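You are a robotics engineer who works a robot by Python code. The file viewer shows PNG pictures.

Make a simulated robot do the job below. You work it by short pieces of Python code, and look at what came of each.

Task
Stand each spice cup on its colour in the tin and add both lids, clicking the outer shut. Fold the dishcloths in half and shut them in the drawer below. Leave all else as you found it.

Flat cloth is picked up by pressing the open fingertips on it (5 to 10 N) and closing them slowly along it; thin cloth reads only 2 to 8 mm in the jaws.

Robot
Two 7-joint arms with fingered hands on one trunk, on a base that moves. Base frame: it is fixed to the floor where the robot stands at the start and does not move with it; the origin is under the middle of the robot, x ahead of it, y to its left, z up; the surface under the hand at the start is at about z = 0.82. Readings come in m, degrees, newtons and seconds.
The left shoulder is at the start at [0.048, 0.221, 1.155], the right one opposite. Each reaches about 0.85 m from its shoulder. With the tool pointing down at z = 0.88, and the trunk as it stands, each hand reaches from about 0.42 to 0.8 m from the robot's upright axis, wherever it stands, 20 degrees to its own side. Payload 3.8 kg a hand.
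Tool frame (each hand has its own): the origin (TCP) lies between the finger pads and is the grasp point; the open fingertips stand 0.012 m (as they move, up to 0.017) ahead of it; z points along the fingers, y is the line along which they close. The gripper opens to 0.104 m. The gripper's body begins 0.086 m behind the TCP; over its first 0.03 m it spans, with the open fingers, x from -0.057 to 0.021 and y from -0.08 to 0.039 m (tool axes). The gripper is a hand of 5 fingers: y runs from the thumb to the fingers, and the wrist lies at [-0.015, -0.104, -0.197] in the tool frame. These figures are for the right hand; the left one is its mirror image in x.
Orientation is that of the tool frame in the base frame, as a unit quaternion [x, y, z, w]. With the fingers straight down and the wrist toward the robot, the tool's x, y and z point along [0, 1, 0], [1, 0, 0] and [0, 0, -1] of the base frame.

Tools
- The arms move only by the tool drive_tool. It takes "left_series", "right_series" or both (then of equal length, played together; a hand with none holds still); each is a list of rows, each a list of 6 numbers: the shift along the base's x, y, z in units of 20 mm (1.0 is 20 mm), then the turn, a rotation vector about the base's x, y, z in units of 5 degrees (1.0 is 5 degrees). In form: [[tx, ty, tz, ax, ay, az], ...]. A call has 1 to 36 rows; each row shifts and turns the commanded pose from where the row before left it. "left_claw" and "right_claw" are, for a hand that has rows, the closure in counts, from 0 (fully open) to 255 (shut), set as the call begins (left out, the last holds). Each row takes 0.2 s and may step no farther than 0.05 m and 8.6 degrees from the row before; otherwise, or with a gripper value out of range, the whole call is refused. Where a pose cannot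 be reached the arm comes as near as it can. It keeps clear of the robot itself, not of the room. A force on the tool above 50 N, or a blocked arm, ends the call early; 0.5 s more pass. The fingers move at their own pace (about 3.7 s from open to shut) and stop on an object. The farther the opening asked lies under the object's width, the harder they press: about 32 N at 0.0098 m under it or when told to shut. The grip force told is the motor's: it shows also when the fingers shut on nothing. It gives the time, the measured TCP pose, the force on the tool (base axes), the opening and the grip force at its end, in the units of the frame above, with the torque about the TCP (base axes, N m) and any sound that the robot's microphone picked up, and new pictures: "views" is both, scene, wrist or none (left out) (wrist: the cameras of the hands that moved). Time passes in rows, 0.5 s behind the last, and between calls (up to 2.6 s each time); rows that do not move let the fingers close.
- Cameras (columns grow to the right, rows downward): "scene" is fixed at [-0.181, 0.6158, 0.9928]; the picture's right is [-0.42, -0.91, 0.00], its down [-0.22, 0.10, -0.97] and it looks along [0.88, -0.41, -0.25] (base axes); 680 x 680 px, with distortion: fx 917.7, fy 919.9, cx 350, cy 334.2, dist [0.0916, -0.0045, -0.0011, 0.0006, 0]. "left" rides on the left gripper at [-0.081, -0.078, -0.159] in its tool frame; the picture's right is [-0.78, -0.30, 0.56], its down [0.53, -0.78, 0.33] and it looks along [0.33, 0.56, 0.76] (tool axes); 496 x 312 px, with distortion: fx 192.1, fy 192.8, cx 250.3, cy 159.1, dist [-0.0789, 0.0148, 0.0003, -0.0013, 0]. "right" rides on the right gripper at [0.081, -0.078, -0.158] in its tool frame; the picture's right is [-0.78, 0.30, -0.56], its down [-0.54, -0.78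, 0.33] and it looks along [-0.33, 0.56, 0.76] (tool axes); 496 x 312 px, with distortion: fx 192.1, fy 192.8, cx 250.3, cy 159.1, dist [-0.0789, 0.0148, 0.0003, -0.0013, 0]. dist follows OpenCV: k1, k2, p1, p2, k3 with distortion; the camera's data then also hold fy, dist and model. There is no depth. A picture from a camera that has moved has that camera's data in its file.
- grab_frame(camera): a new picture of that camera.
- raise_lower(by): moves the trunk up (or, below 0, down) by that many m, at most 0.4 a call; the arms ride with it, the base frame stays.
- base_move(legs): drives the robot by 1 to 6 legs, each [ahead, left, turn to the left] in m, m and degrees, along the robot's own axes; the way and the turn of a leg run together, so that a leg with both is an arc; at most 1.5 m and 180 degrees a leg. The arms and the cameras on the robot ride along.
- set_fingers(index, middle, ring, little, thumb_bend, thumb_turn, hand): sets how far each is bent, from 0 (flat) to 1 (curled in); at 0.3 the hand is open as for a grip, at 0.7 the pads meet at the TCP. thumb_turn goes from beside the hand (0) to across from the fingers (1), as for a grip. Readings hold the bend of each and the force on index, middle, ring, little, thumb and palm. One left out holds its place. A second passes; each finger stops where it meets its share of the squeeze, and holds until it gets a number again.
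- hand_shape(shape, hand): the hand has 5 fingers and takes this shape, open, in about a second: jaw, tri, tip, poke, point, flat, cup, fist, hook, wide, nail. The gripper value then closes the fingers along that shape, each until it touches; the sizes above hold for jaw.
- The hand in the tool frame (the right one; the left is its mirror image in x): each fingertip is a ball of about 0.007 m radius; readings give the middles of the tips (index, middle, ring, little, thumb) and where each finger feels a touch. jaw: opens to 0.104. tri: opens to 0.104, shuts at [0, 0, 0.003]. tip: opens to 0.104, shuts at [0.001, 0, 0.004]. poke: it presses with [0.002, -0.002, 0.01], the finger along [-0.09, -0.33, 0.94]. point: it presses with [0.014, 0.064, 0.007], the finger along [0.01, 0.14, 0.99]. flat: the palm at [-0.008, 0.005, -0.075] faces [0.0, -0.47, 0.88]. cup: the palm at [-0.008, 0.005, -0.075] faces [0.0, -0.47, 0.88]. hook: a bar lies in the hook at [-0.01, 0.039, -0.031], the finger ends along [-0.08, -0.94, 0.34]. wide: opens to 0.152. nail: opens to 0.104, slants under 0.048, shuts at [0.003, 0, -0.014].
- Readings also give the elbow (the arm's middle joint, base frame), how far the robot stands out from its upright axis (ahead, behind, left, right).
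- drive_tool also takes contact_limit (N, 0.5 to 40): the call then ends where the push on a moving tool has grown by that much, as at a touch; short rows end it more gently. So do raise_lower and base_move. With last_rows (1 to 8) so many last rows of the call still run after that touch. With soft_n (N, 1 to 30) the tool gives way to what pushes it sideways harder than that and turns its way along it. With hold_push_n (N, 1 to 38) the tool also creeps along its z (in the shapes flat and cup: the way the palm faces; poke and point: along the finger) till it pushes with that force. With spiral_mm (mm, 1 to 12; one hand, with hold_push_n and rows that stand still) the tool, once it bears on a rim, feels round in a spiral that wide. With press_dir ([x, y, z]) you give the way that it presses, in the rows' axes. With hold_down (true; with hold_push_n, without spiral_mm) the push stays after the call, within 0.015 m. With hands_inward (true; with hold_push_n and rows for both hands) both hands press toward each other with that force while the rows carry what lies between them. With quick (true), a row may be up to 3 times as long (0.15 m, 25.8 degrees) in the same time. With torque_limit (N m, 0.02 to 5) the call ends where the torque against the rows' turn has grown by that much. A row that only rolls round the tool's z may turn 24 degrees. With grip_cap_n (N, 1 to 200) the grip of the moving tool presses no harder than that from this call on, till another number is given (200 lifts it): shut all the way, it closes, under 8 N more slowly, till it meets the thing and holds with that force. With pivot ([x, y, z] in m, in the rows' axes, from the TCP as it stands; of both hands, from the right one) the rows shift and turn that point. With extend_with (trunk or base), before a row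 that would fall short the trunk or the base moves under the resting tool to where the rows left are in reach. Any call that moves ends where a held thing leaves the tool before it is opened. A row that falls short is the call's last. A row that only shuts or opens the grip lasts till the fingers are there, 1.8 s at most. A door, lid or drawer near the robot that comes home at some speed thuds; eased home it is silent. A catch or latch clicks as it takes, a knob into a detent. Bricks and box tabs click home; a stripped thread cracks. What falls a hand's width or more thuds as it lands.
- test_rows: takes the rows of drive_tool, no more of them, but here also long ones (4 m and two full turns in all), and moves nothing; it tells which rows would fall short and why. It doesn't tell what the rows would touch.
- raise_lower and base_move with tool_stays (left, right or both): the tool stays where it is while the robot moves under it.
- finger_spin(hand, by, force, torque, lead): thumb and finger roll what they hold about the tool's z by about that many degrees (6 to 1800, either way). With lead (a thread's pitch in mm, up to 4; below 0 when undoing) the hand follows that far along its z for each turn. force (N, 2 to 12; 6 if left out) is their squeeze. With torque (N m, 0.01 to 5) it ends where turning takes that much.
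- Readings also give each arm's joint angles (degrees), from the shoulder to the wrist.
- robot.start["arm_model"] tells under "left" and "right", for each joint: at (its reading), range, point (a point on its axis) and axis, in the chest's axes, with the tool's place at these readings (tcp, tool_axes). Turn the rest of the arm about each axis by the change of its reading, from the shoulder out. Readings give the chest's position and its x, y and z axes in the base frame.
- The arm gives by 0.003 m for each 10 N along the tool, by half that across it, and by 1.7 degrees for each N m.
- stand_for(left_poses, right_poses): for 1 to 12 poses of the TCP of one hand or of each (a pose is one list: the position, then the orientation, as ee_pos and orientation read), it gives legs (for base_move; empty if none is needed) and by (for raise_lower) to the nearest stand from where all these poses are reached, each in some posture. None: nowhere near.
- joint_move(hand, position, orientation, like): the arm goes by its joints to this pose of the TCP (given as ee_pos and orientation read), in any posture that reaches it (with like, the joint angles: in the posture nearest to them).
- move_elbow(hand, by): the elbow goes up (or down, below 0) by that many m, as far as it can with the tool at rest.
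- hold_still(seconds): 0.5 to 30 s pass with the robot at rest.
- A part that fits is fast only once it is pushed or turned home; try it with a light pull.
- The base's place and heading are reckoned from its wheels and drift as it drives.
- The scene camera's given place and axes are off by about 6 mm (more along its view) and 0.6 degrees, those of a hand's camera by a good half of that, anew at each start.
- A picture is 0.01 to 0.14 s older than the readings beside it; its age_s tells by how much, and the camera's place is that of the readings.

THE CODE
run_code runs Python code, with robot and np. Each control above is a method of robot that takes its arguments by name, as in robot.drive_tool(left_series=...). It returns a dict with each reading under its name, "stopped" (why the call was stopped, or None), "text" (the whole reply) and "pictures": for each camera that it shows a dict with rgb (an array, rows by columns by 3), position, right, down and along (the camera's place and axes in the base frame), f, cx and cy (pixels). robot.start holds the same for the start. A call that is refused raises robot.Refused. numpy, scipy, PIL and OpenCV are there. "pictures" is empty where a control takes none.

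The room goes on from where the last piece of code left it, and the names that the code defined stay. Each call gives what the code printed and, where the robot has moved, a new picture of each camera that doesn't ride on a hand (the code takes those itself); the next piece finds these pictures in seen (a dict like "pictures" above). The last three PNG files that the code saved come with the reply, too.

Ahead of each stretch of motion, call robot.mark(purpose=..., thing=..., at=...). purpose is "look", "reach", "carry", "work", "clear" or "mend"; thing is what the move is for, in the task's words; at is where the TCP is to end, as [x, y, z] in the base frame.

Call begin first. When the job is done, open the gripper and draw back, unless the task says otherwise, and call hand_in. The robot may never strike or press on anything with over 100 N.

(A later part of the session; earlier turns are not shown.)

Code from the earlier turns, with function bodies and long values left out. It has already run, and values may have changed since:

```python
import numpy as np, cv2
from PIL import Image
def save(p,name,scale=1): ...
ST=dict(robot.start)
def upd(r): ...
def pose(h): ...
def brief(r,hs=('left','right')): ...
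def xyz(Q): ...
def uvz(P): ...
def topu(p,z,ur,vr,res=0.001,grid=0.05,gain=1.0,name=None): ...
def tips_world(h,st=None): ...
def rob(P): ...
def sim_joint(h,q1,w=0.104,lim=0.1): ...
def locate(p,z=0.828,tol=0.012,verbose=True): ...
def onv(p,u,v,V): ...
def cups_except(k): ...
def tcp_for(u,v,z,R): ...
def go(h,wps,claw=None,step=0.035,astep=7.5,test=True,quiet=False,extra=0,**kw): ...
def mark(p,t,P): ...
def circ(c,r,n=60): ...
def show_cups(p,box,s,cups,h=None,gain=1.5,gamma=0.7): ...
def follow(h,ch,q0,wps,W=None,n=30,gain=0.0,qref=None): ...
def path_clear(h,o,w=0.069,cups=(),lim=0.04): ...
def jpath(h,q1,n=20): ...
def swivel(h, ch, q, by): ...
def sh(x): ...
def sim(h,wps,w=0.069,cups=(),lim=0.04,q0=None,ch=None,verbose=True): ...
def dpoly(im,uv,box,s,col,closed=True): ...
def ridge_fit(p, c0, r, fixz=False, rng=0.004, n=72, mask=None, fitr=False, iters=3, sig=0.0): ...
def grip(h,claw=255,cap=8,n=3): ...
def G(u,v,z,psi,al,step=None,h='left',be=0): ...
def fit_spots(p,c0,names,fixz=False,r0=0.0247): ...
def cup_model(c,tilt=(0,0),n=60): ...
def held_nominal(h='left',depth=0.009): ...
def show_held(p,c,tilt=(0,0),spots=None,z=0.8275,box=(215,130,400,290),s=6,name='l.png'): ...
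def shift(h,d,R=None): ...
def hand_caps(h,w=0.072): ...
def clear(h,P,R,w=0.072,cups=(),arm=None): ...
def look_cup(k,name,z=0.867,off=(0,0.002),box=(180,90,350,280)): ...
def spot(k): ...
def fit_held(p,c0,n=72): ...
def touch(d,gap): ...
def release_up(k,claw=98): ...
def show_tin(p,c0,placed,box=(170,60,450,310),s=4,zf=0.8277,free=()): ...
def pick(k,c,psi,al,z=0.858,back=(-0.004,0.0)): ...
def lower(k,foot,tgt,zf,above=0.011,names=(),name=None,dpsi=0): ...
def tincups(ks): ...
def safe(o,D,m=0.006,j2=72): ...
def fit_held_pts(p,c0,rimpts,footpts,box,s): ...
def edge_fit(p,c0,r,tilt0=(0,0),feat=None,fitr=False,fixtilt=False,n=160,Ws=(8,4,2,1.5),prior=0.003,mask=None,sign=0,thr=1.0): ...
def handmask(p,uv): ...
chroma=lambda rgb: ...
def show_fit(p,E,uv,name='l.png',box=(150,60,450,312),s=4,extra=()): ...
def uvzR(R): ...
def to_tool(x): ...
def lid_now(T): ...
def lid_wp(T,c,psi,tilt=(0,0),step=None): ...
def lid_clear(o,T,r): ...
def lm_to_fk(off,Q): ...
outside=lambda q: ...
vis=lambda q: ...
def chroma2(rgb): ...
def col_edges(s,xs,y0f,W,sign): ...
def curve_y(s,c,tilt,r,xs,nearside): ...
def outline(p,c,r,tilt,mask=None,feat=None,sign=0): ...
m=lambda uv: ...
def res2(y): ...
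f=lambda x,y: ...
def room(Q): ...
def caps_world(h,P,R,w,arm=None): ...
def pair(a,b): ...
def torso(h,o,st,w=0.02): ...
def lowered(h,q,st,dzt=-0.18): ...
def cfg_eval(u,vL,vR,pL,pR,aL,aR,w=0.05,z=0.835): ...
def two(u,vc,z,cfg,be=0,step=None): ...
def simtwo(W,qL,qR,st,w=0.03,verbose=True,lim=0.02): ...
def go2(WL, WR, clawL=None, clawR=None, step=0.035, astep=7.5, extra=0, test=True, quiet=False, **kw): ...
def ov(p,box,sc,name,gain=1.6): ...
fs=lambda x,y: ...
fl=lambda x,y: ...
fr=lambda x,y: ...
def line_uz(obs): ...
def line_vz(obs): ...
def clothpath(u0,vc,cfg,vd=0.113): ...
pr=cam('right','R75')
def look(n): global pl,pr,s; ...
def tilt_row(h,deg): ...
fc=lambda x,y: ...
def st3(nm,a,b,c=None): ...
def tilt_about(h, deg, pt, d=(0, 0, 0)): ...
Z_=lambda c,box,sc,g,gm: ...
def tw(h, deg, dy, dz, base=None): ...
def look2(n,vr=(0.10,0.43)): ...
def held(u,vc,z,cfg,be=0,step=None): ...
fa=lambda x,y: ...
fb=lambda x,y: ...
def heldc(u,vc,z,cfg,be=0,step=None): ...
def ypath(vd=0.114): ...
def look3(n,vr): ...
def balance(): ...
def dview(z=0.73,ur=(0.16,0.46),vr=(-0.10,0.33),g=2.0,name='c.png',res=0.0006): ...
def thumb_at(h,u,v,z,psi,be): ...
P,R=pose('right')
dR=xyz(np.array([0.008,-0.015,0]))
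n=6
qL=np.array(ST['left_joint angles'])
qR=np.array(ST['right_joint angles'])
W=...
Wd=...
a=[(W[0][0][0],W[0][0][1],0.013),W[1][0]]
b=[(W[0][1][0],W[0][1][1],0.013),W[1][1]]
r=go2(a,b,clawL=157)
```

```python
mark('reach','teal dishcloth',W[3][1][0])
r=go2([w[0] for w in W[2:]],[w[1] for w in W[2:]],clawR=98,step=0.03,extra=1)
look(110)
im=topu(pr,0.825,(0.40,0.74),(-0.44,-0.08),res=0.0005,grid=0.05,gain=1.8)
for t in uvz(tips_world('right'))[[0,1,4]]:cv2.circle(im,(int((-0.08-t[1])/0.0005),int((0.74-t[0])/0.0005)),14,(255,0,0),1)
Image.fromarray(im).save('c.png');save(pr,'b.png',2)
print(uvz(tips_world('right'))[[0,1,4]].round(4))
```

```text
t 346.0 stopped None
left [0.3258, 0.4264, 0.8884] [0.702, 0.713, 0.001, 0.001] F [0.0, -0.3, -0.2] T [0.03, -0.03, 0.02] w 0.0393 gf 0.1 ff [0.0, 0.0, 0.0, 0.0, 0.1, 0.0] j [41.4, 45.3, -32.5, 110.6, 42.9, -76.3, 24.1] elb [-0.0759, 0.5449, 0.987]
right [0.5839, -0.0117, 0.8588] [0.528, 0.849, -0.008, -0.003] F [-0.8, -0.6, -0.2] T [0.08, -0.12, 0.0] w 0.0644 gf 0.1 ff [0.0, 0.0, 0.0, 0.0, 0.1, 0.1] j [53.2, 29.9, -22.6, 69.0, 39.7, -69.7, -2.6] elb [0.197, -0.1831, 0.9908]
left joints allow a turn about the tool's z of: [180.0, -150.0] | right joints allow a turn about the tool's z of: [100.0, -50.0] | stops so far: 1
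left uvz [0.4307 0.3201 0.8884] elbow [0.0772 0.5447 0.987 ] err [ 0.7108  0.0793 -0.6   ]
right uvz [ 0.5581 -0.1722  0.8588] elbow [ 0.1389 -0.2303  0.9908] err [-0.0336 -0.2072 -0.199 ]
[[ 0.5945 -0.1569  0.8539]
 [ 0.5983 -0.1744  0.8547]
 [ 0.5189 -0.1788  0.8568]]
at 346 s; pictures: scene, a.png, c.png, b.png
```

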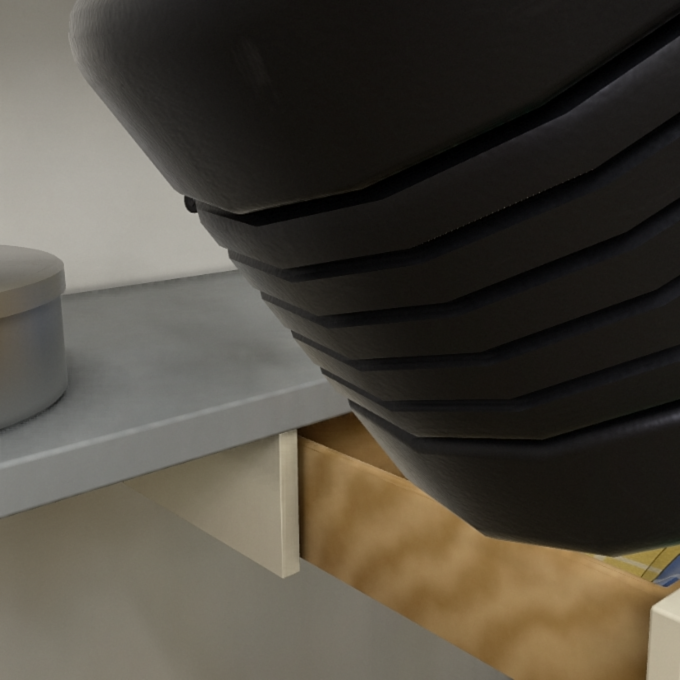

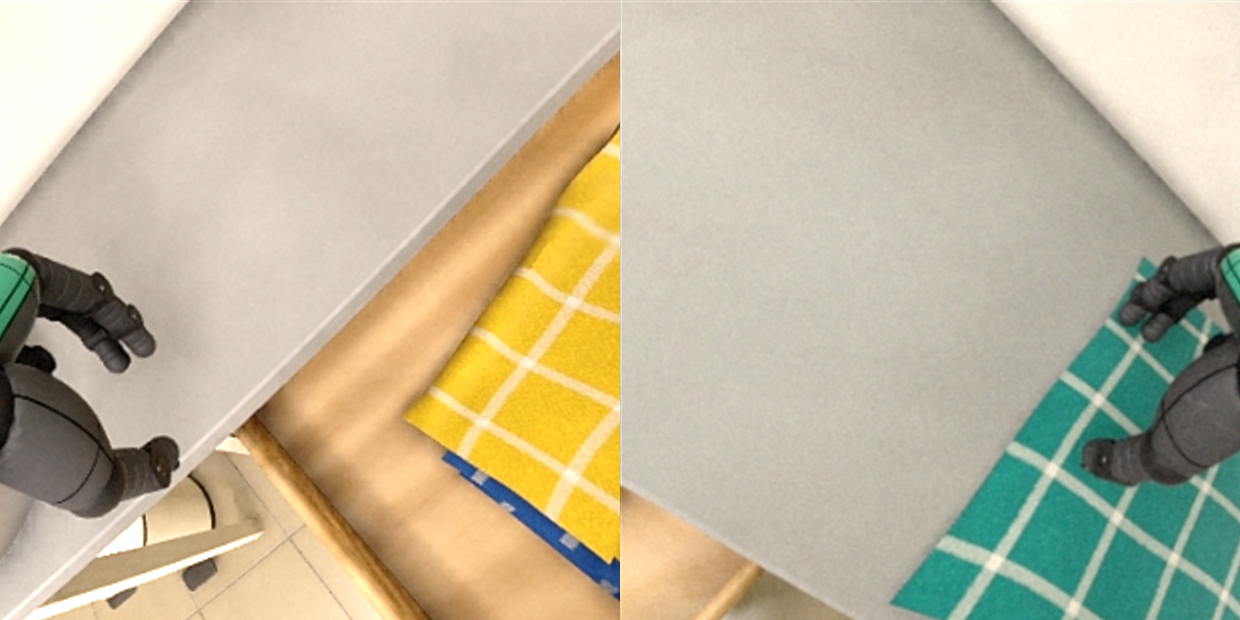

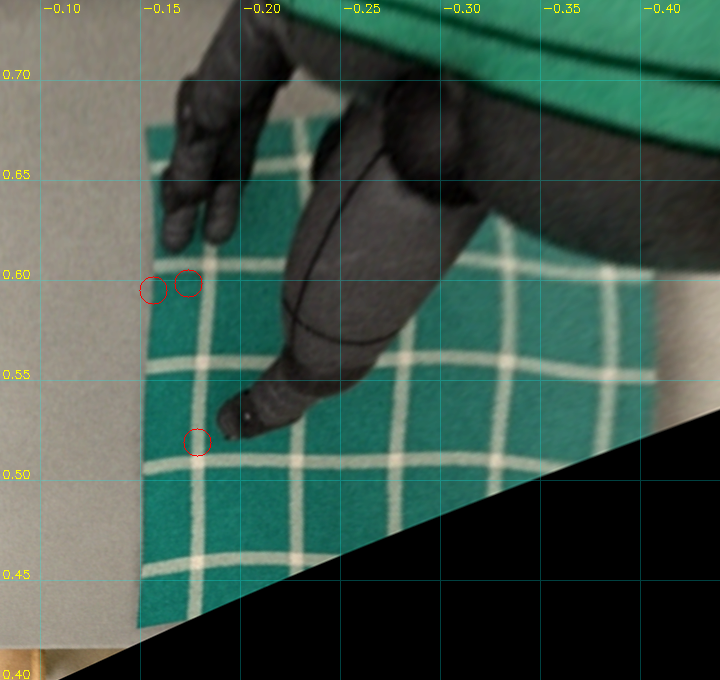

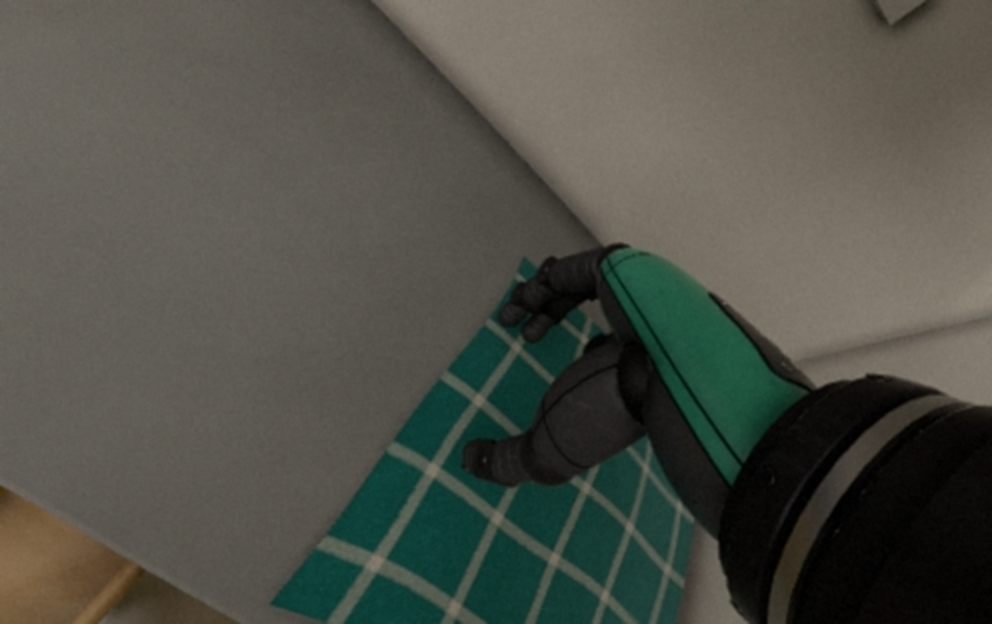

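```python
T0={h:(np.array(ST[h+'_wrist_force']),np.array(ST[h+'_ft_torque'])) for h in('left','right')}
wp=G(0.557,-0.186,0.829,10,0,h='right',be=-1.0)
mark('reach','teal dishcloth',wp[0])
r=go('right',[(wp[0],wp[1],0.012)],quiet=True)
r=upd(robot.drive_tool(right_series=[[0.]*6]*5,hold_push_n=4.5))
brief(r,('right',));balance();print(uvz(tips_world('right'))[[0,1,4]].round(4))
P,R=pose('right');d=xyz(np.array([0.0,0.315,0]))
fr=np.diff(np.r_[0,0.01,0.035,0.08,np.linspace(0.14,0.92,12),0.97,0.993,1.0])
rows=[list(d*f/0.02)+[0,0,0] for f in fr]
print(robot.test_rows(right_series=rows)['text'])
```

```text
t 348.3 stopped None
right [0.5872, -0.0247, 0.8278] [0.531, 0.848, -0.006, -0.006] F [-1.5, -0.9, 4.6] T [0.13, -0.26, -0.01] w 0.0642 gf 0.1 ff [0.1, 0.1, 0.0, 0.0, 0.0, 0.1] j [51.3, 29.8, -22.0, 65.3, 40.4, -65.4, -5.1] elb [0.1921, -0.184, 0.9849]
right joints allow a turn about the tool's z of: [90.0, -40.0] | stops so far: 1
left push -0.0 lever toward fingers nan half span 0.027
right push 4.8 lever toward fingers 0.033 half span 0.039
[[ 0.5929 -0.1706  0.8238]
 [ 0.5961 -0.1881  0.8231]
 [ 0.5184 -0.1919  0.8258]]
every row is in reach
right fingertips at the last pose, as now bent (base frame): [[0.53, 0.302, 0.821], [0.538, 0.286, 0.821], [0.505, 0.253, 0.882], [0.509, 0.242, 0.888], [0.464, 0.26, 0.823]]
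at 348 s; pictures: scene
```

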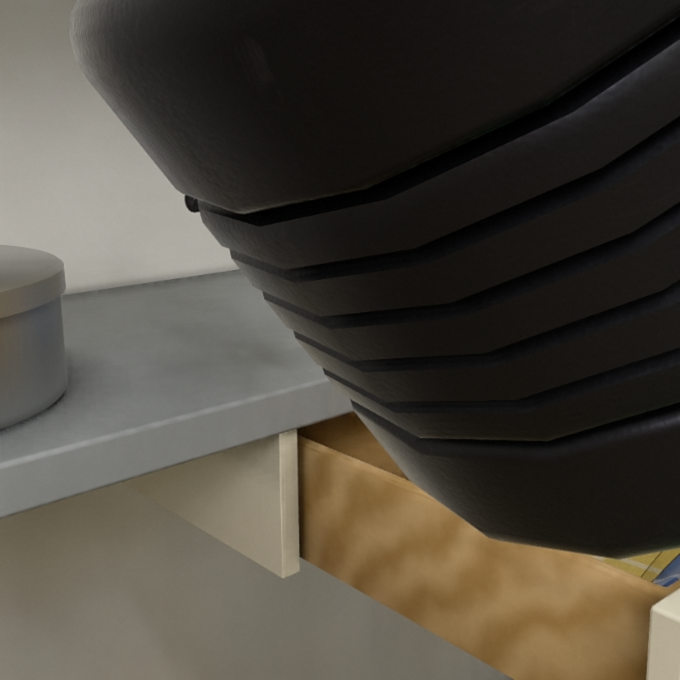

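```python
rv=R.apply([-1.3,0,0])/5
rows2=[[0,0,0]+list(rv),[0.]*6]+rows
mark('carry','teal dishcloth',P+d)
r=upd(robot.drive_tool(right_series=rows2,hold_push_n=4.5))
brief(r,('right',));balance();print(uvz(tips_world('right'))[[0,1,4]].round(4),uvz(r['right_elbow']))
look3(111,(-0.16,0.20))
```

```text
t 352.8 stopped None
right [0.4998, 0.2771, 0.8279] [0.53, 0.848, -0.001, 0.004] F [-1.5, -2.4, 3.7] T [-0.04, 0.09, 0.05] w 0.0593 gf 4.5 ff [0.1, 0.0, 0.0, 0.0, 0.0, 0.0] j [58.0, -1.2, -37.8, 59.0, 12.9, -67.6, 24.6] elb [0.1881, -0.019, 0.985]
right joints allow a turn about the tool's z of: [50.0, -50.0] | stops so far: 1
left push 0.2 lever toward fingers nan half span 0.027
right push 3.9 lever toward fingers -0.058 half span 0.037
[[0.5908 0.1436 0.8238]
 [0.594  0.127  0.8249]
 [0.5203 0.12   0.8253]] [ 0.1756 -0.0701  0.985 ]
at 353 s; pictures: scene, a.png, c.png
```

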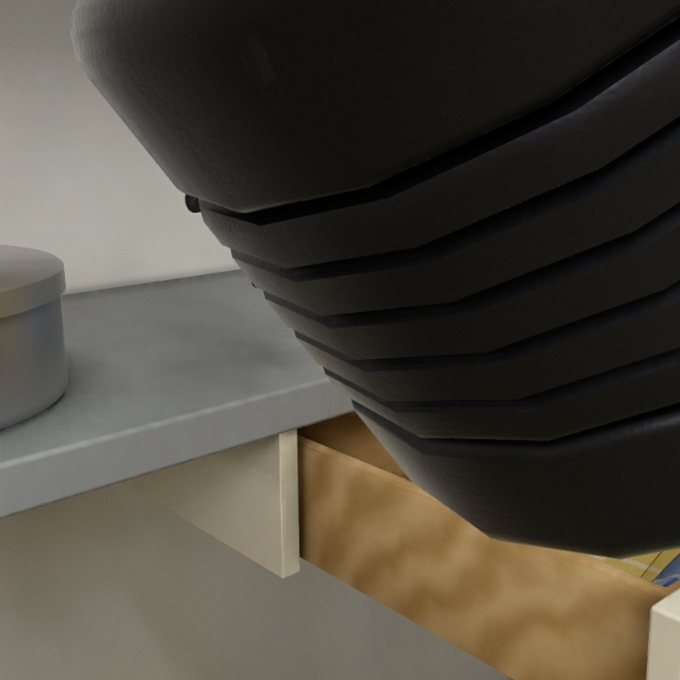

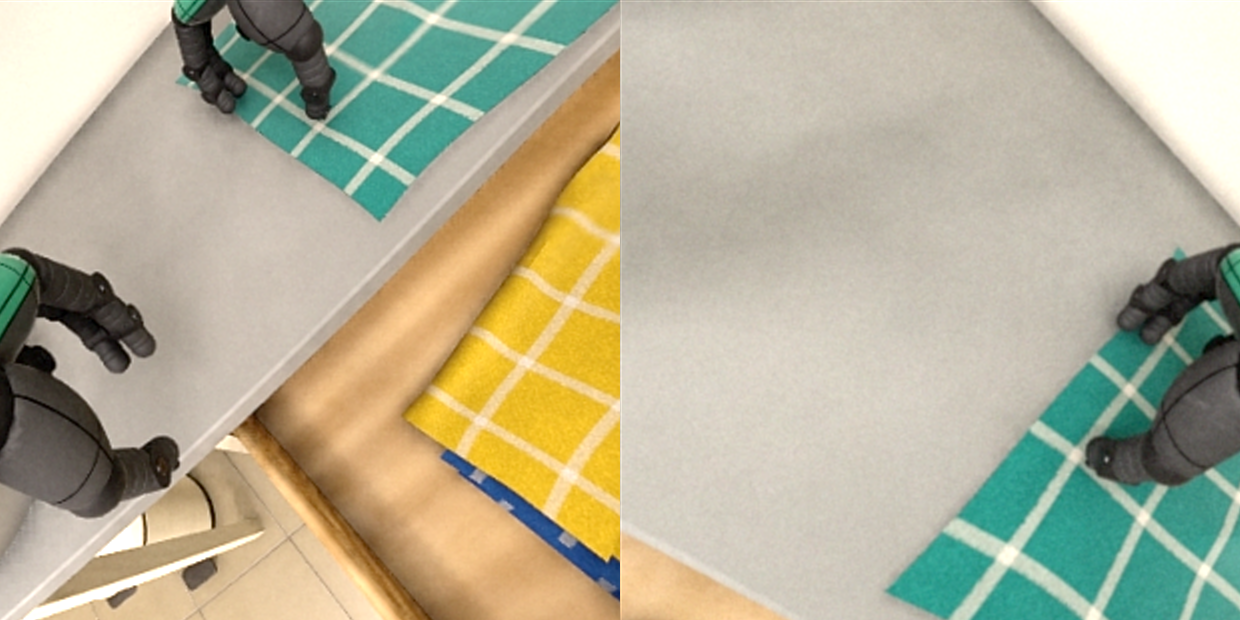

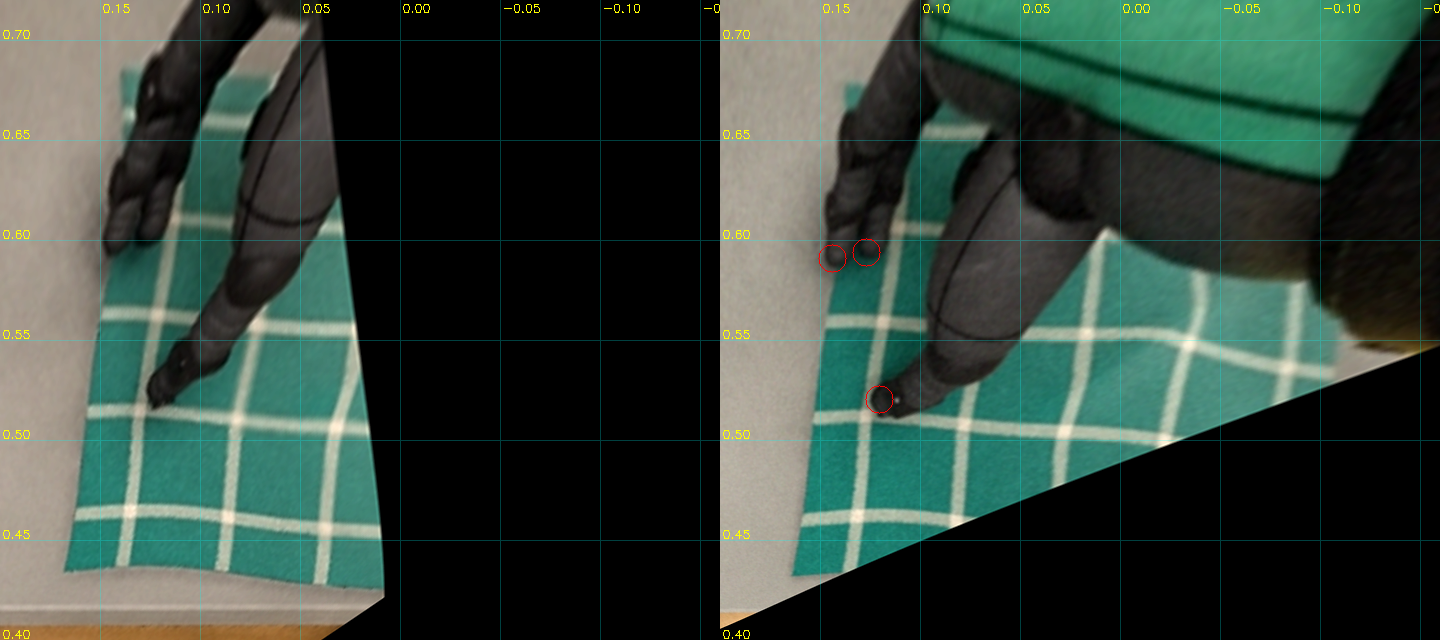

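```python
for pL,pR in((-21,9),(-18,6),(-16,4),(-14,2)):
    L=G(0.55,0.122,0.835,pL,0);Rr=G(0.527,-0.078,0.835,pR,0,h='right')
    print(pL,pR,pair(caps_world('left',*L,0.045),caps_world('right',*Rr,0.045)))
qL=np.array(ST['left_joint angles']);qR=np.array(ST['right_joint angles'])
W=[(pose('left'),shift('right',[0,0,0.015])),
   (G(0.47,0.26,0.885,-17,0),G(0.545,0.03,0.862,8,0,h='right',be=-1)),
   (G(0.55,0.122,0.862,-18,0,be=0.7),G(0.527,-0.078,0.8546,6,0,h='right',be=-1))]
o=simtwo(W,qL,qR,None,0.05,verbose=True,lim=0.025)
```

```text
-21 9 (0.032, 'camera', 'camera')
-18 6 (0.022, 'camera', 'camera')
-16 4 (0.015, 'camera', 'camera')
-14 2 (0.008, 'camera', 'camera')
  wp 0 [ 41.  45. -33. 111.  43. -76.  24.] elb [0.08 0.54 0.99] err 0.0000
  wp 1 [ 50.  33. -39. 100.  38. -78.  23.] elb [0.12 0.49 0.98] err 0.0000
  wp 2 [ 64.   7. -48.  65.  29. -68.  23.] elb [0.19 0.36 1.01] err 0.0000
   {}
  left err 0.0000 j2max 45 j2min 7 j4 65..111 j6min -78 {} torso (0.308, 'elbow', array([0.19, 0.36, 1.01]))
  wp 0 [ 59.  -1. -38.  60.  13. -69.  24.] elb [ 0.18 -0.07  0.99] err 0.0000
  wp 1 [ 54.  11. -31.  75.  20. -77.  20.] elb [ 0.16 -0.14  0.97] err 0.0000
  wp 2 [ 47.  23. -24.  84.  26. -77.  14.] elb [ 0.13 -0.2   0.96] err 0.0000
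   {'counter': (-0.007, 'thumb', 0)}
  right err 0.0000 j2max 23 j2min -1 j4 59..84 j6min -77 {'counter': (-0.007, 'thumb', 0)} torso (0.278, 'elbow', array([ 0.18, -0.07,  0.99]))
  pair (0.022, 'camera', 'camera')
at 353 s; pictures: none, as the robot has not moved
```

```python
mark('reach','teal dishcloth',W[2][0][0])
a=[w[0] for w in W];b=[w[1] for w in W]
r=go2(a,b,clawL=150,clawR=150,step=0.028,extra=1,grip_cap_n=7.5)
look3(112,(-0.16,0.20))
for h in('left','right'):print(h,uvz(tips_world(h))[[0,1,4]].round(4).tolist())
```

```text
t 353.7 stopped stopped in row 3 (right hand): the held thing left the tool; the commanded pose is now the measured one
left [0.344, 0.4098, 0.8883] [0.705, 0.71, 0.0, 0.0] F [0.0, -0.3, -0.1] T [0.03, -0.01, 0.02] w 0.0422 gf 0.0 ff [0.1, 0.0, 0.1, 0.1, 0.0, 0.1] j [44.5, 41.2, -34.9, 107.4, 41.1, -77.3, 24.0] elb [-0.0551, 0.533, 0.9829]
right [0.505, 0.2455, 0.8473] [0.534, 0.845, -0.001, -0.004] F [-0.9, -0.6, -0.6] T [0.09, -0.15, -0.01] w 0.0416 gf 0.0 ff [0.1, 0.0, 0.0, 0.0, 0.0, 0.0] j [56.5, 3.1, -35.5, 66.3, 15.2, -72.1, 22.9] elb [0.191, -0.042, 0.9791]
left joints allow a turn about the tool's z of: [180.0, -70.0] | right joints allow a turn about the tool's z of: [60.0, -60.0] | stops so far: 1 | stopped in row 3 (right hand): the held thing left the tool; the commanded pose is now the measured one
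left uvz [0.4436 0.2991 0.8883] elbow [0.0939 0.5275 0.9829] err [-106.3233  177.0907   22.3003]
right uvz [0.5531 0.0968 0.8473] elbow [ 0.172  -0.093   0.9791] err [ 26.0367 174.7856 -11.2994]
left [[0.4687, 0.2826, 0.8845], [0.4742, 0.3, 0.8837], [0.4152, 0.3067, 0.8863]]
right [[0.5784, 0.1098, 0.8434], [0.5823, 0.0931, 0.8433], [0.5255, 0.0914, 0.8441]]
at 354 s; pictures: scene, a.png, c.png
```

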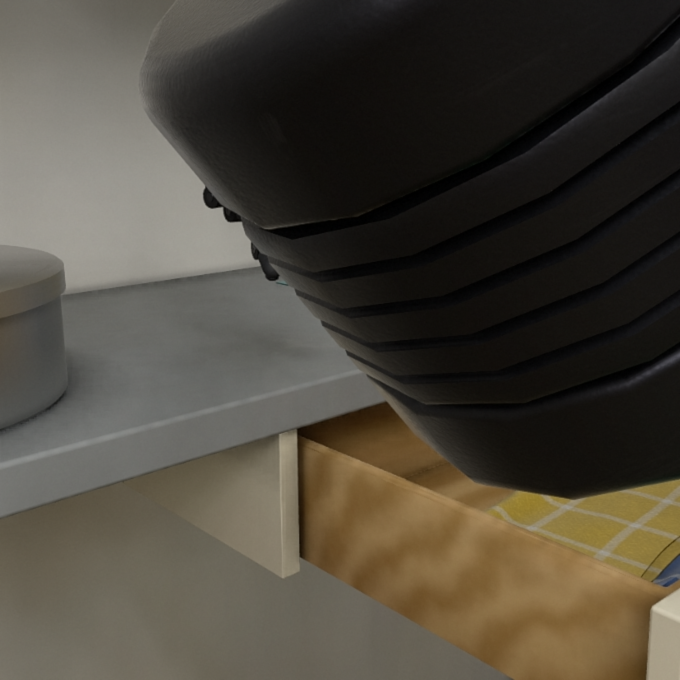

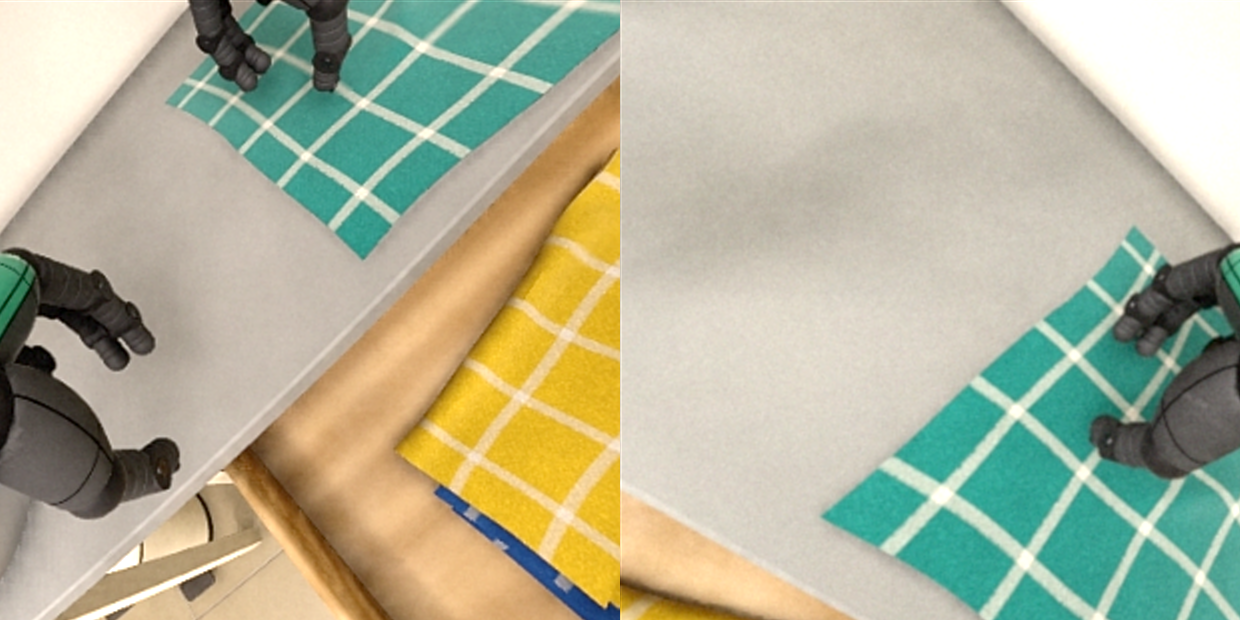

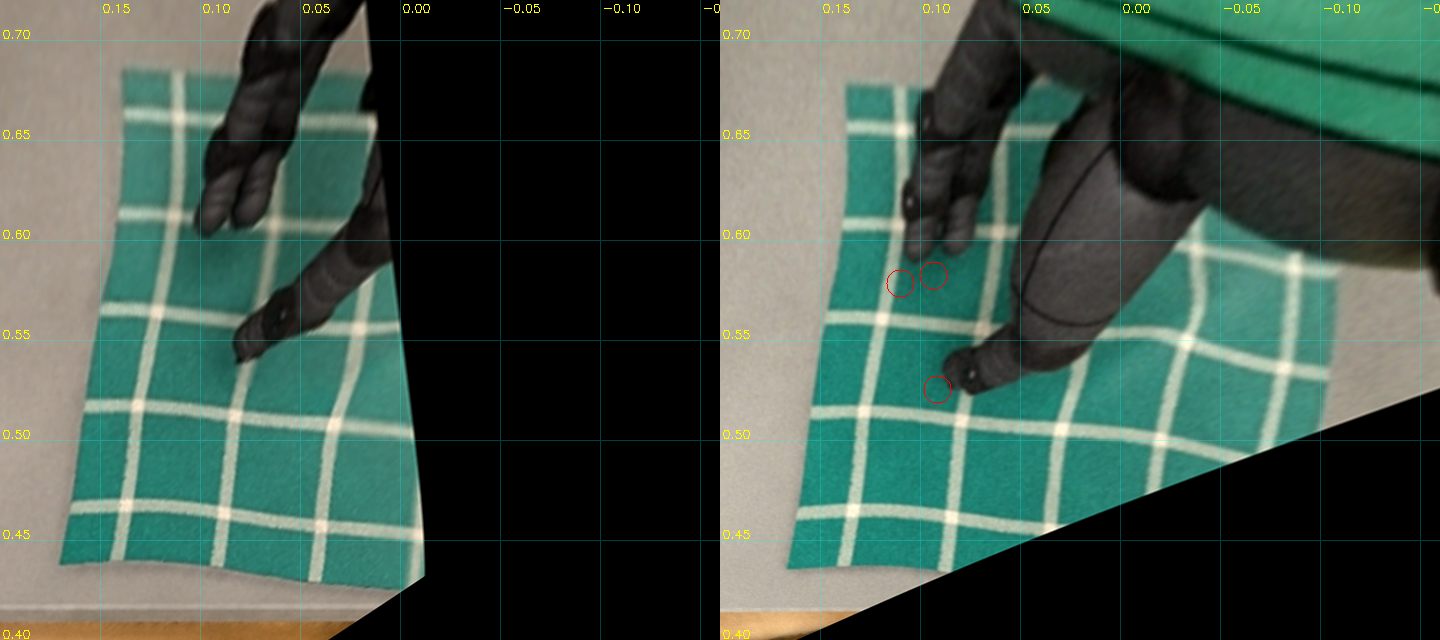

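```python
mark('reach','teal dishcloth',W[2][0][0])
r=go2(a[1:],b[1:],step=0.028,extra=1)
look3(113,(-0.16,0.20))
for h in('left','right'):print(h,uvz(tips_world(h))[[0,1,4]].round(4).tolist())
```

```text
t 356.2 stopped None
left [0.4938, 0.2709, 0.8664] [0.719, 0.695, 0.003, 0.003] F [-0.1, -0.1, -0.1] T [0.02, -0.03, 0.01] w 0.0422 gf 0.0 ff [0.0, 0.0, 0.1, 0.1, 0.0, 0.1] j [63.9, 7.0, -47.6, 65.7, 28.8, -68.8, 22.5] elb [0.0828, 0.3999, 1.006]
right [0.5277, 0.0712, 0.8594] [0.558, 0.83, -0.008, -0.002] F [-0.9, -0.5, -0.3] T [0.07, -0.12, 0.0] w 0.0431 gf 0.1 ff [0.1, 0.0, 0.0, 0.0, 0.1, 0.1] j [49.0, 27.2, -29.5, 84.2, 30.3, -75.1, 17.6] elb [0.1848, -0.1709, 0.9691]
left joints allow a turn about the tool's z of: [60.0, -70.0] | right joints allow a turn about the tool's z of: [100.0, -80.0] | stops so far: 1
left uvz [0.5493 0.1243 0.8664] elbow [0.1898 0.3616 1.006 ] err [-0.6123  2.281   0.4003]
right uvz [ 0.5269 -0.077   0.8594] elbow [ 0.1305 -0.2152  0.9691] err [-0.1863  0.9807  0.8006]
left [[0.5737, 0.1067, 0.8628], [0.58, 0.1239, 0.862], [0.5213, 0.1331, 0.8642]]
right [[0.5528, -0.0655, 0.8551], [0.5563, -0.0821, 0.8552], [0.4984, -0.0806, 0.8569]]
at 356 s; pictures: scene, a.png, c.png
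```

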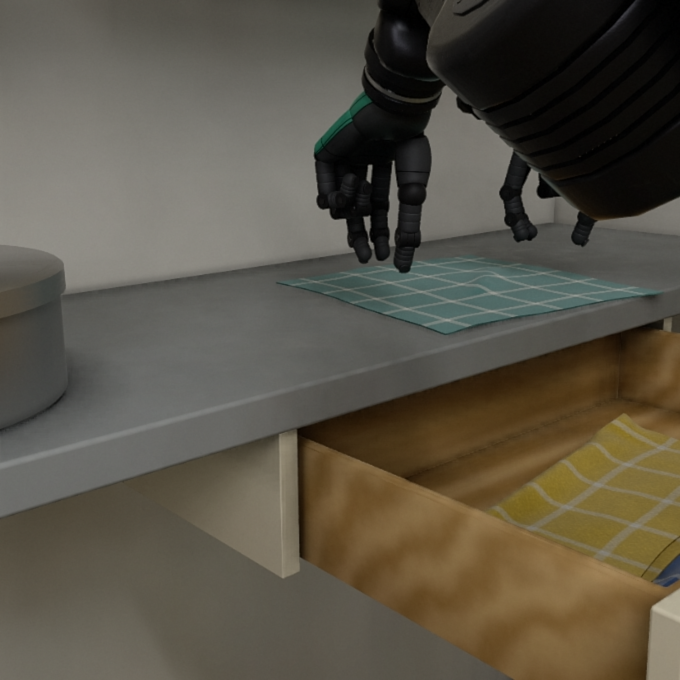

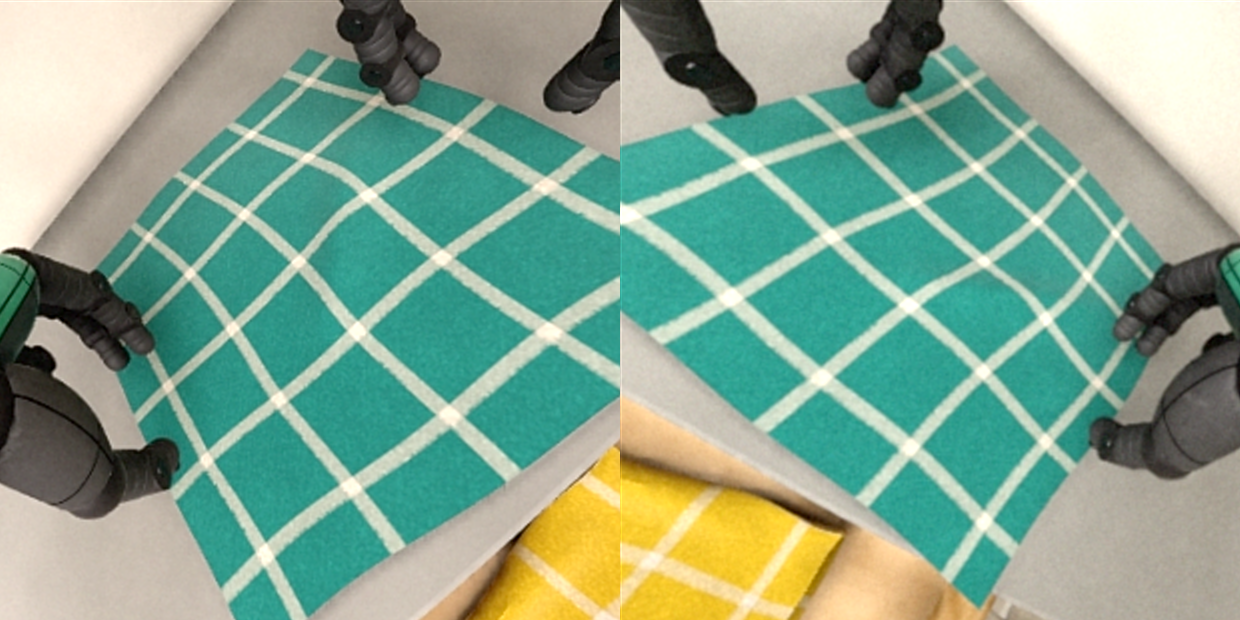

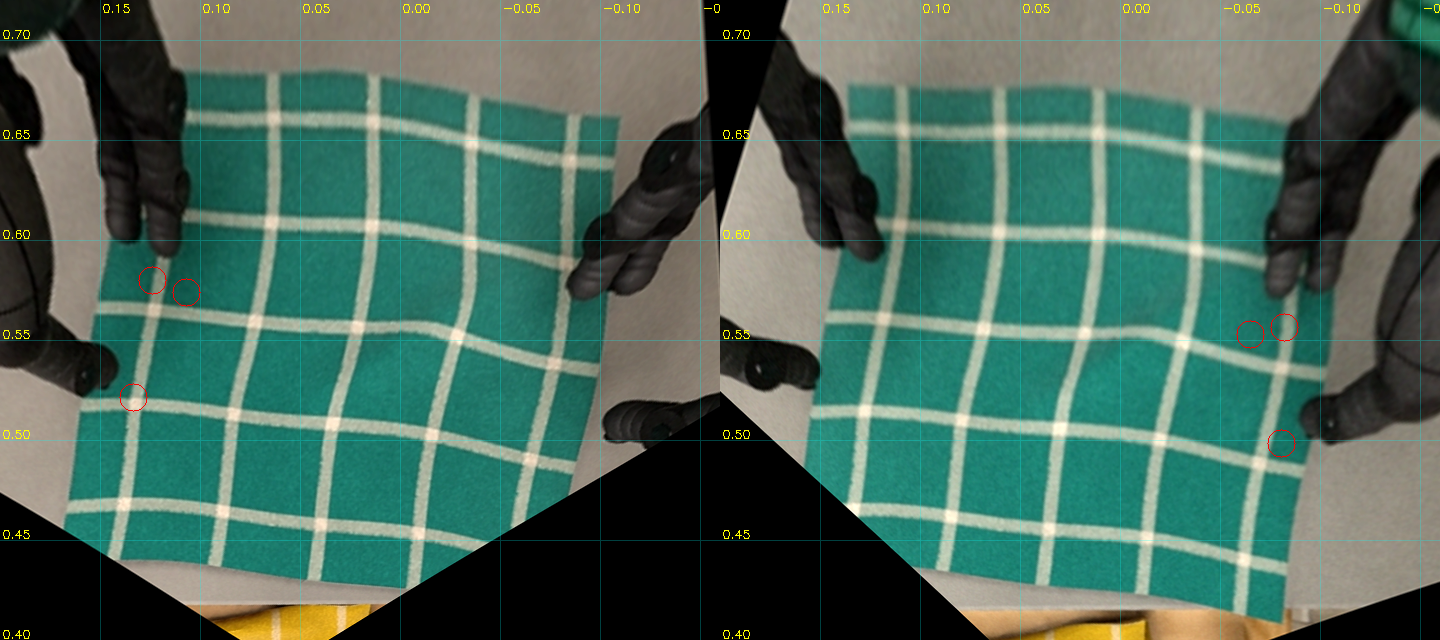

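```python
T0={h:(np.array(ST[h+'_wrist_force']),np.array(ST[h+'_ft_torque'])) for h in('left','right')}
L=G(0.5515,0.128,0.836,-18,0,be=0.7,step=0.01);Rr=G(0.522,-0.073,0.8286,5,0,h='right',be=-0.8,step=0.01)
mark('reach','teal dishcloth',L[0])
r=go2([L],[Rr],clawL=139,clawR=139,quiet=True)
r=upd(robot.drive_tool(left_series=[[0.]*6]*6,right_series=[[0.]*6]*6,hold_push_n=6))
brief(r);balance()
look3(114,(-0.16,0.20))
for h in('left','right'):print(h,uvz(tips_world(h))[[0,1,4]].round(4).tolist())
```

```text
t 359.1 stopped None
left [0.4948, 0.274, 0.836] [0.72, 0.694, 0.004, 0.007] F [0.2, 1.1, 6.2] T [0.09, 0.16, -0.02] w 0.0469 gf 0.0 ff [0.0, 0.1, 0.0, 0.0, 0.0, 0.0] j [61.7, 6.7, -47.9, 63.0, 27.9, -64.3, 21.7] elb [0.078, 0.3971, 0.997]
right [0.5214, 0.0738, 0.8286] [0.567, 0.824, -0.004, -0.003] F [-0.3, -0.4, 6.9] T [0.01, 0.12, 0.01] w 0.0466 gf 0.1 ff [0.0, 0.0, 0.0, 0.0, 0.1, 0.0] j [45.9, 26.6, -30.2, 83.6, 27.8, -71.7, 19.7] elb [0.1748, -0.17, 0.9579]
left joints allow a turn about the tool's z of: [50.0, -60.0] | right joints allow a turn about the tool's z of: [100.0, -80.0] | stops so far: 1
left push 6.3 lever toward fingers -0.031 half span 0.030
right push 7.2 lever toward fingers -0.035 half span 0.030
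left [[0.5778, 0.109, 0.8322], [0.584, 0.1263, 0.8326], [0.5216, 0.1374, 0.8327]]
right [[0.5508, -0.0609, 0.8245], [0.5528, -0.0789, 0.824], [0.4906, -0.0752, 0.8261]]
at 359 s; pictures: scene, a.png, c.png
```

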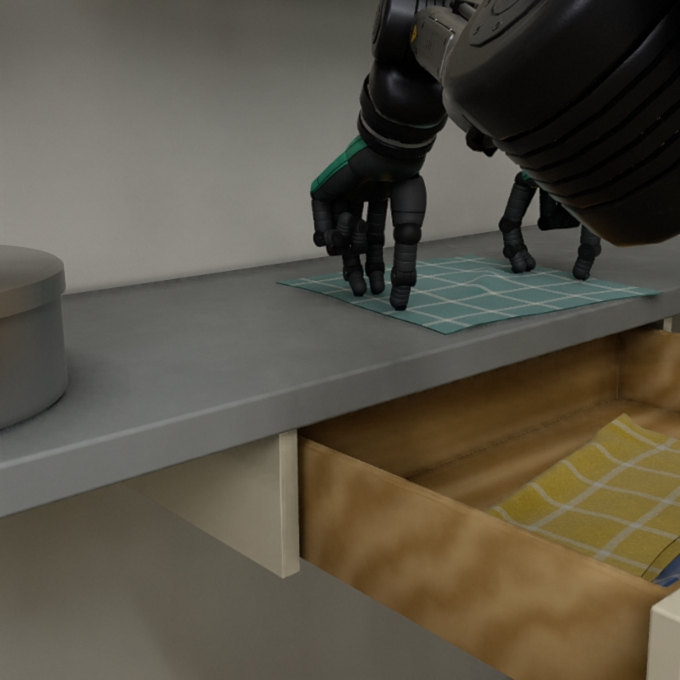

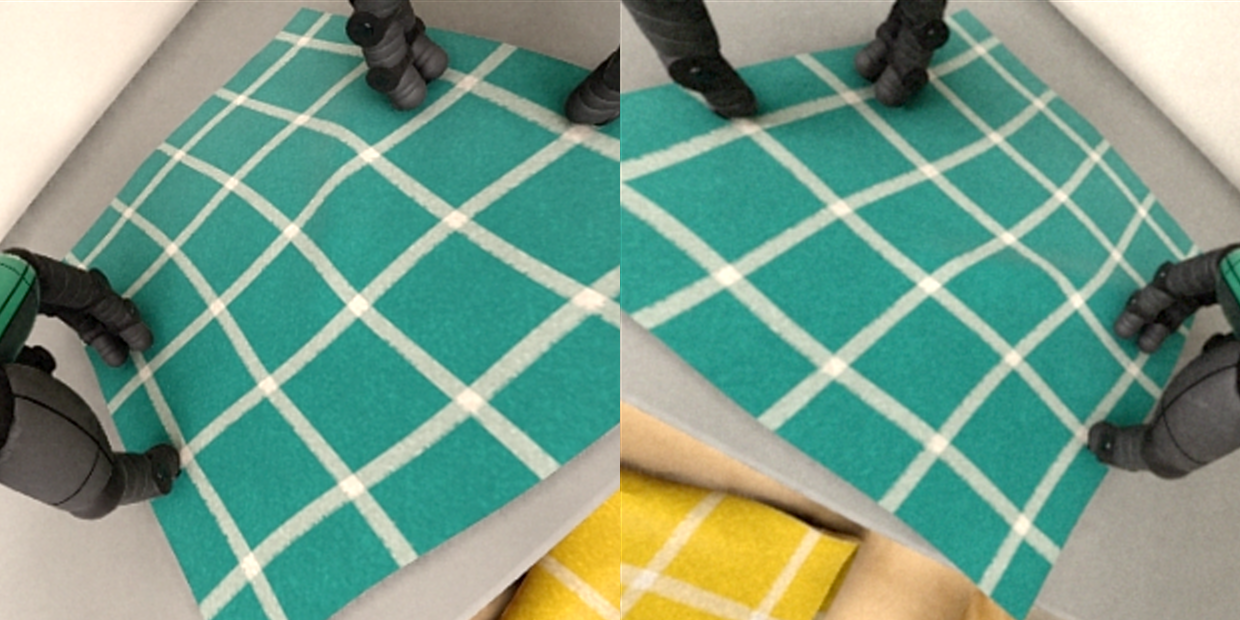

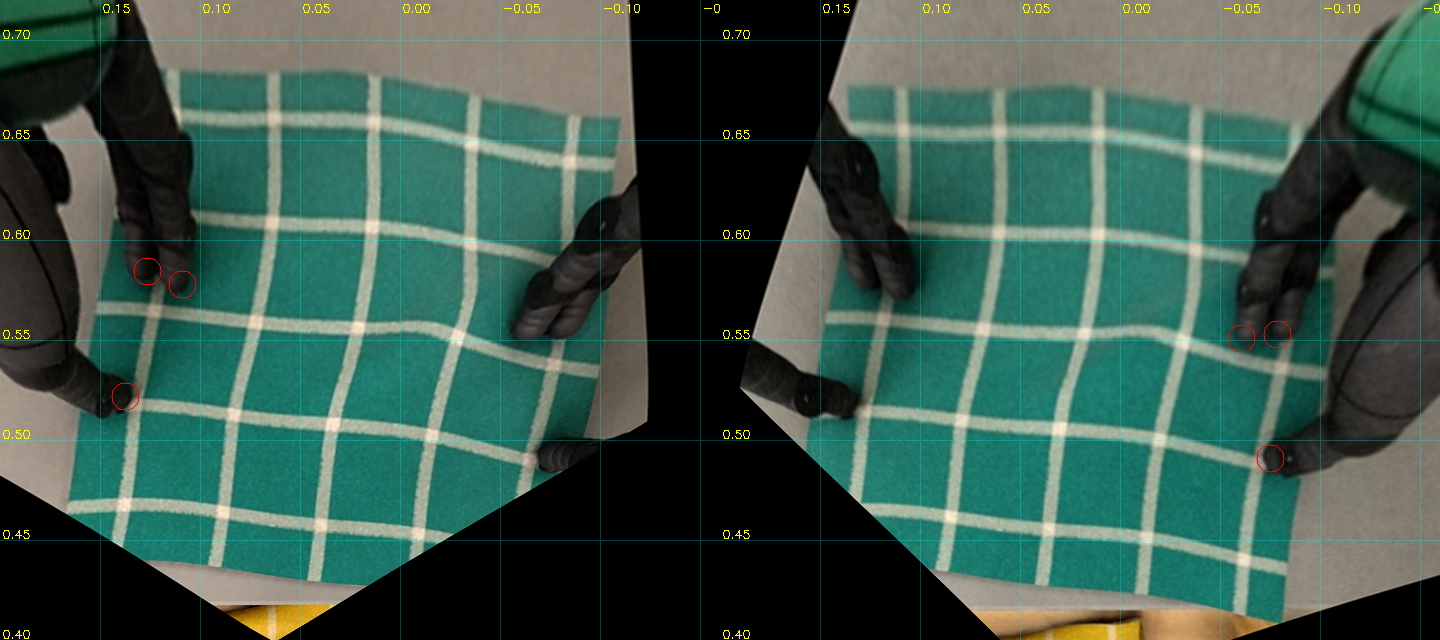

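```python
def tilt(dl,dr,n=1,still=4,**kw):
    A=[[0,0,0]+list(pose('left')[1].apply([-dl/n,0,0])/5)]*n+[[0.]*6]*still
    B=[[0,0,0]+list(pose('right')[1].apply([-dr/n,0,0])/5)]*n+[[0.]*6]*still
    return upd(robot.drive_tool(left_series=A,right_series=B,**kw))
r=tilt(-1.1,-1.3,still=3,hold_push_n=6)
brief(r);balance()
for h in('left','right'):print(h,uvz(tips_world(h))[[0,1,4]].round(4).tolist())
```

```text
t 360.4 stopped None
left [0.4953, 0.2738, 0.8361] [0.721, 0.693, 0.003, 0.002] F [0.3, 1.0, 5.7] T [0.1, -0.18, 0.05] w 0.0475 gf 0.2 ff [0.0, 0.1, 0.1, 0.1, 0.1, 0.0] j [62.2, 6.3, -48.0, 62.1, 28.1, -64.7, 21.3] elb [0.08, 0.3951, 0.9991]
right [0.5217, 0.0742, 0.8284] [0.567, 0.823, -0.011, -0.007] F [-0.9, -0.7, 5.7] T [0.1, -0.3, 0.01] w 0.048 gf 0.0 ff [0.0, 0.0, 0.0, 0.0, 0.0, 0.0] j [46.6, 26.2, -30.3, 82.7, 28.1, -72.4, 19.3] elb [0.1769, -0.1669, 0.9588]
left joints allow a turn about the tool's z of: [50.0, -60.0] | right joints allow a turn about the tool's z of: [100.0, -80.0] | stops so far: 1
left push 5.8 lever toward fingers 0.024 half span 0.031
right push 6.0 lever toward fingers 0.030 half span 0.031
left [[0.577, 0.1093, 0.8325], [0.5826, 0.126, 0.8322], [0.5204, 0.136, 0.8332]]
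right [[0.5522, -0.0603, 0.8234], [0.5532, -0.0787, 0.8233], [0.4896, -0.0756, 0.8272]]
at 360 s; pictures: scene
```

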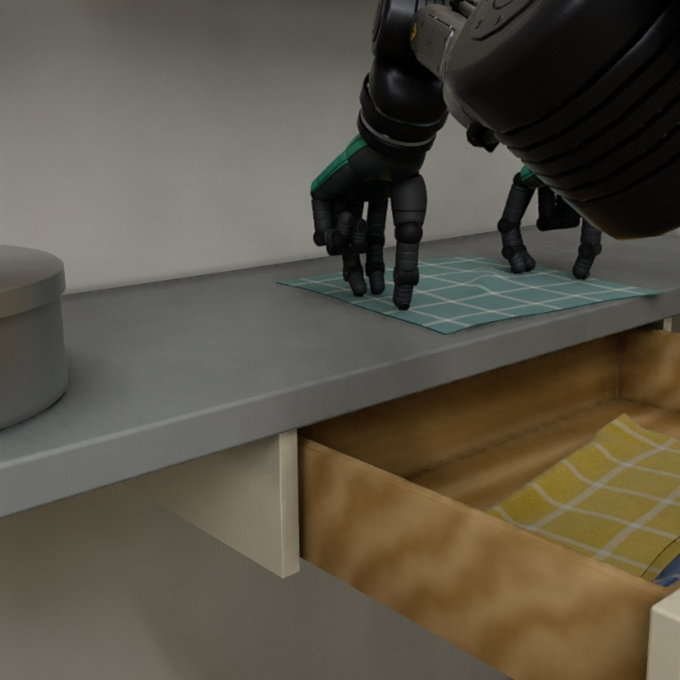

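```python
r=tilt(0.5,0.65,still=1,hold_push_n=6);balance()
mark('work','teal dishcloth',pose('left')[0])
r=tilt(1.5,1.5,n=8,still=3,hold_push_n=6,left_claw=245,right_claw=245,grip_cap_n=7.5)
brief(r);balance()
look3(115,(-0.16,0.20))
for h in('left','right'):print(h,uvz(tips_world(h))[[0,1,4]].round(4).tolist())
```

```text
left push 5.8 lever toward fingers 0.018 half span 0.030
right push 5.9 lever toward fingers 0.021 half span 0.031
t 363.9 stopped None
left [0.496, 0.2737, 0.8355] [0.718, 0.695, 0.014, 0.016] F [3.8, -0.4, 6.6] T [-0.05, -0.13, 0.05] w 0.0073 gf 7.3 ff [0.0, 0.0, 0.0, 0.1, 0.0, 0.0] j [60.8, 7.3, -48.0, 64.5, 26.6, -63.2, 22.7] elb [0.075, 0.3989, 0.9927]
right [0.5239, 0.0743, 0.8286] [0.567, 0.824, 0.005, 0.0] F [2.0, 0.4, 7.3] T [0.11, -0.21, -0.06] w 0.0057 gf 7.2 ff [0.0, 0.1, 0.0, 0.0, 0.0, 0.1] j [45.2, 26.8, -29.8, 84.1, 27.5, -70.4, 19.8] elb [0.1728, -0.172, 0.9559]
left joints allow a turn about the tool's z of: [50.0, -70.0] | right joints allow a turn about the tool's z of: [100.0, -80.0] | stops so far: 1
left push 6.5 lever toward fingers 0.008 half span 0.011
right push 7.6 lever toward fingers 0.008 half span 0.010
left [[0.5554, 0.1154, 0.8317], [0.5669, 0.1314, 0.8342], [0.5491, 0.1268, 0.835]]
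right [[0.53, -0.0636, 0.8236], [0.5378, -0.0797, 0.8264], [0.5183, -0.072, 0.8267]]
at 364 s; pictures: scene, a.png, c.png
```

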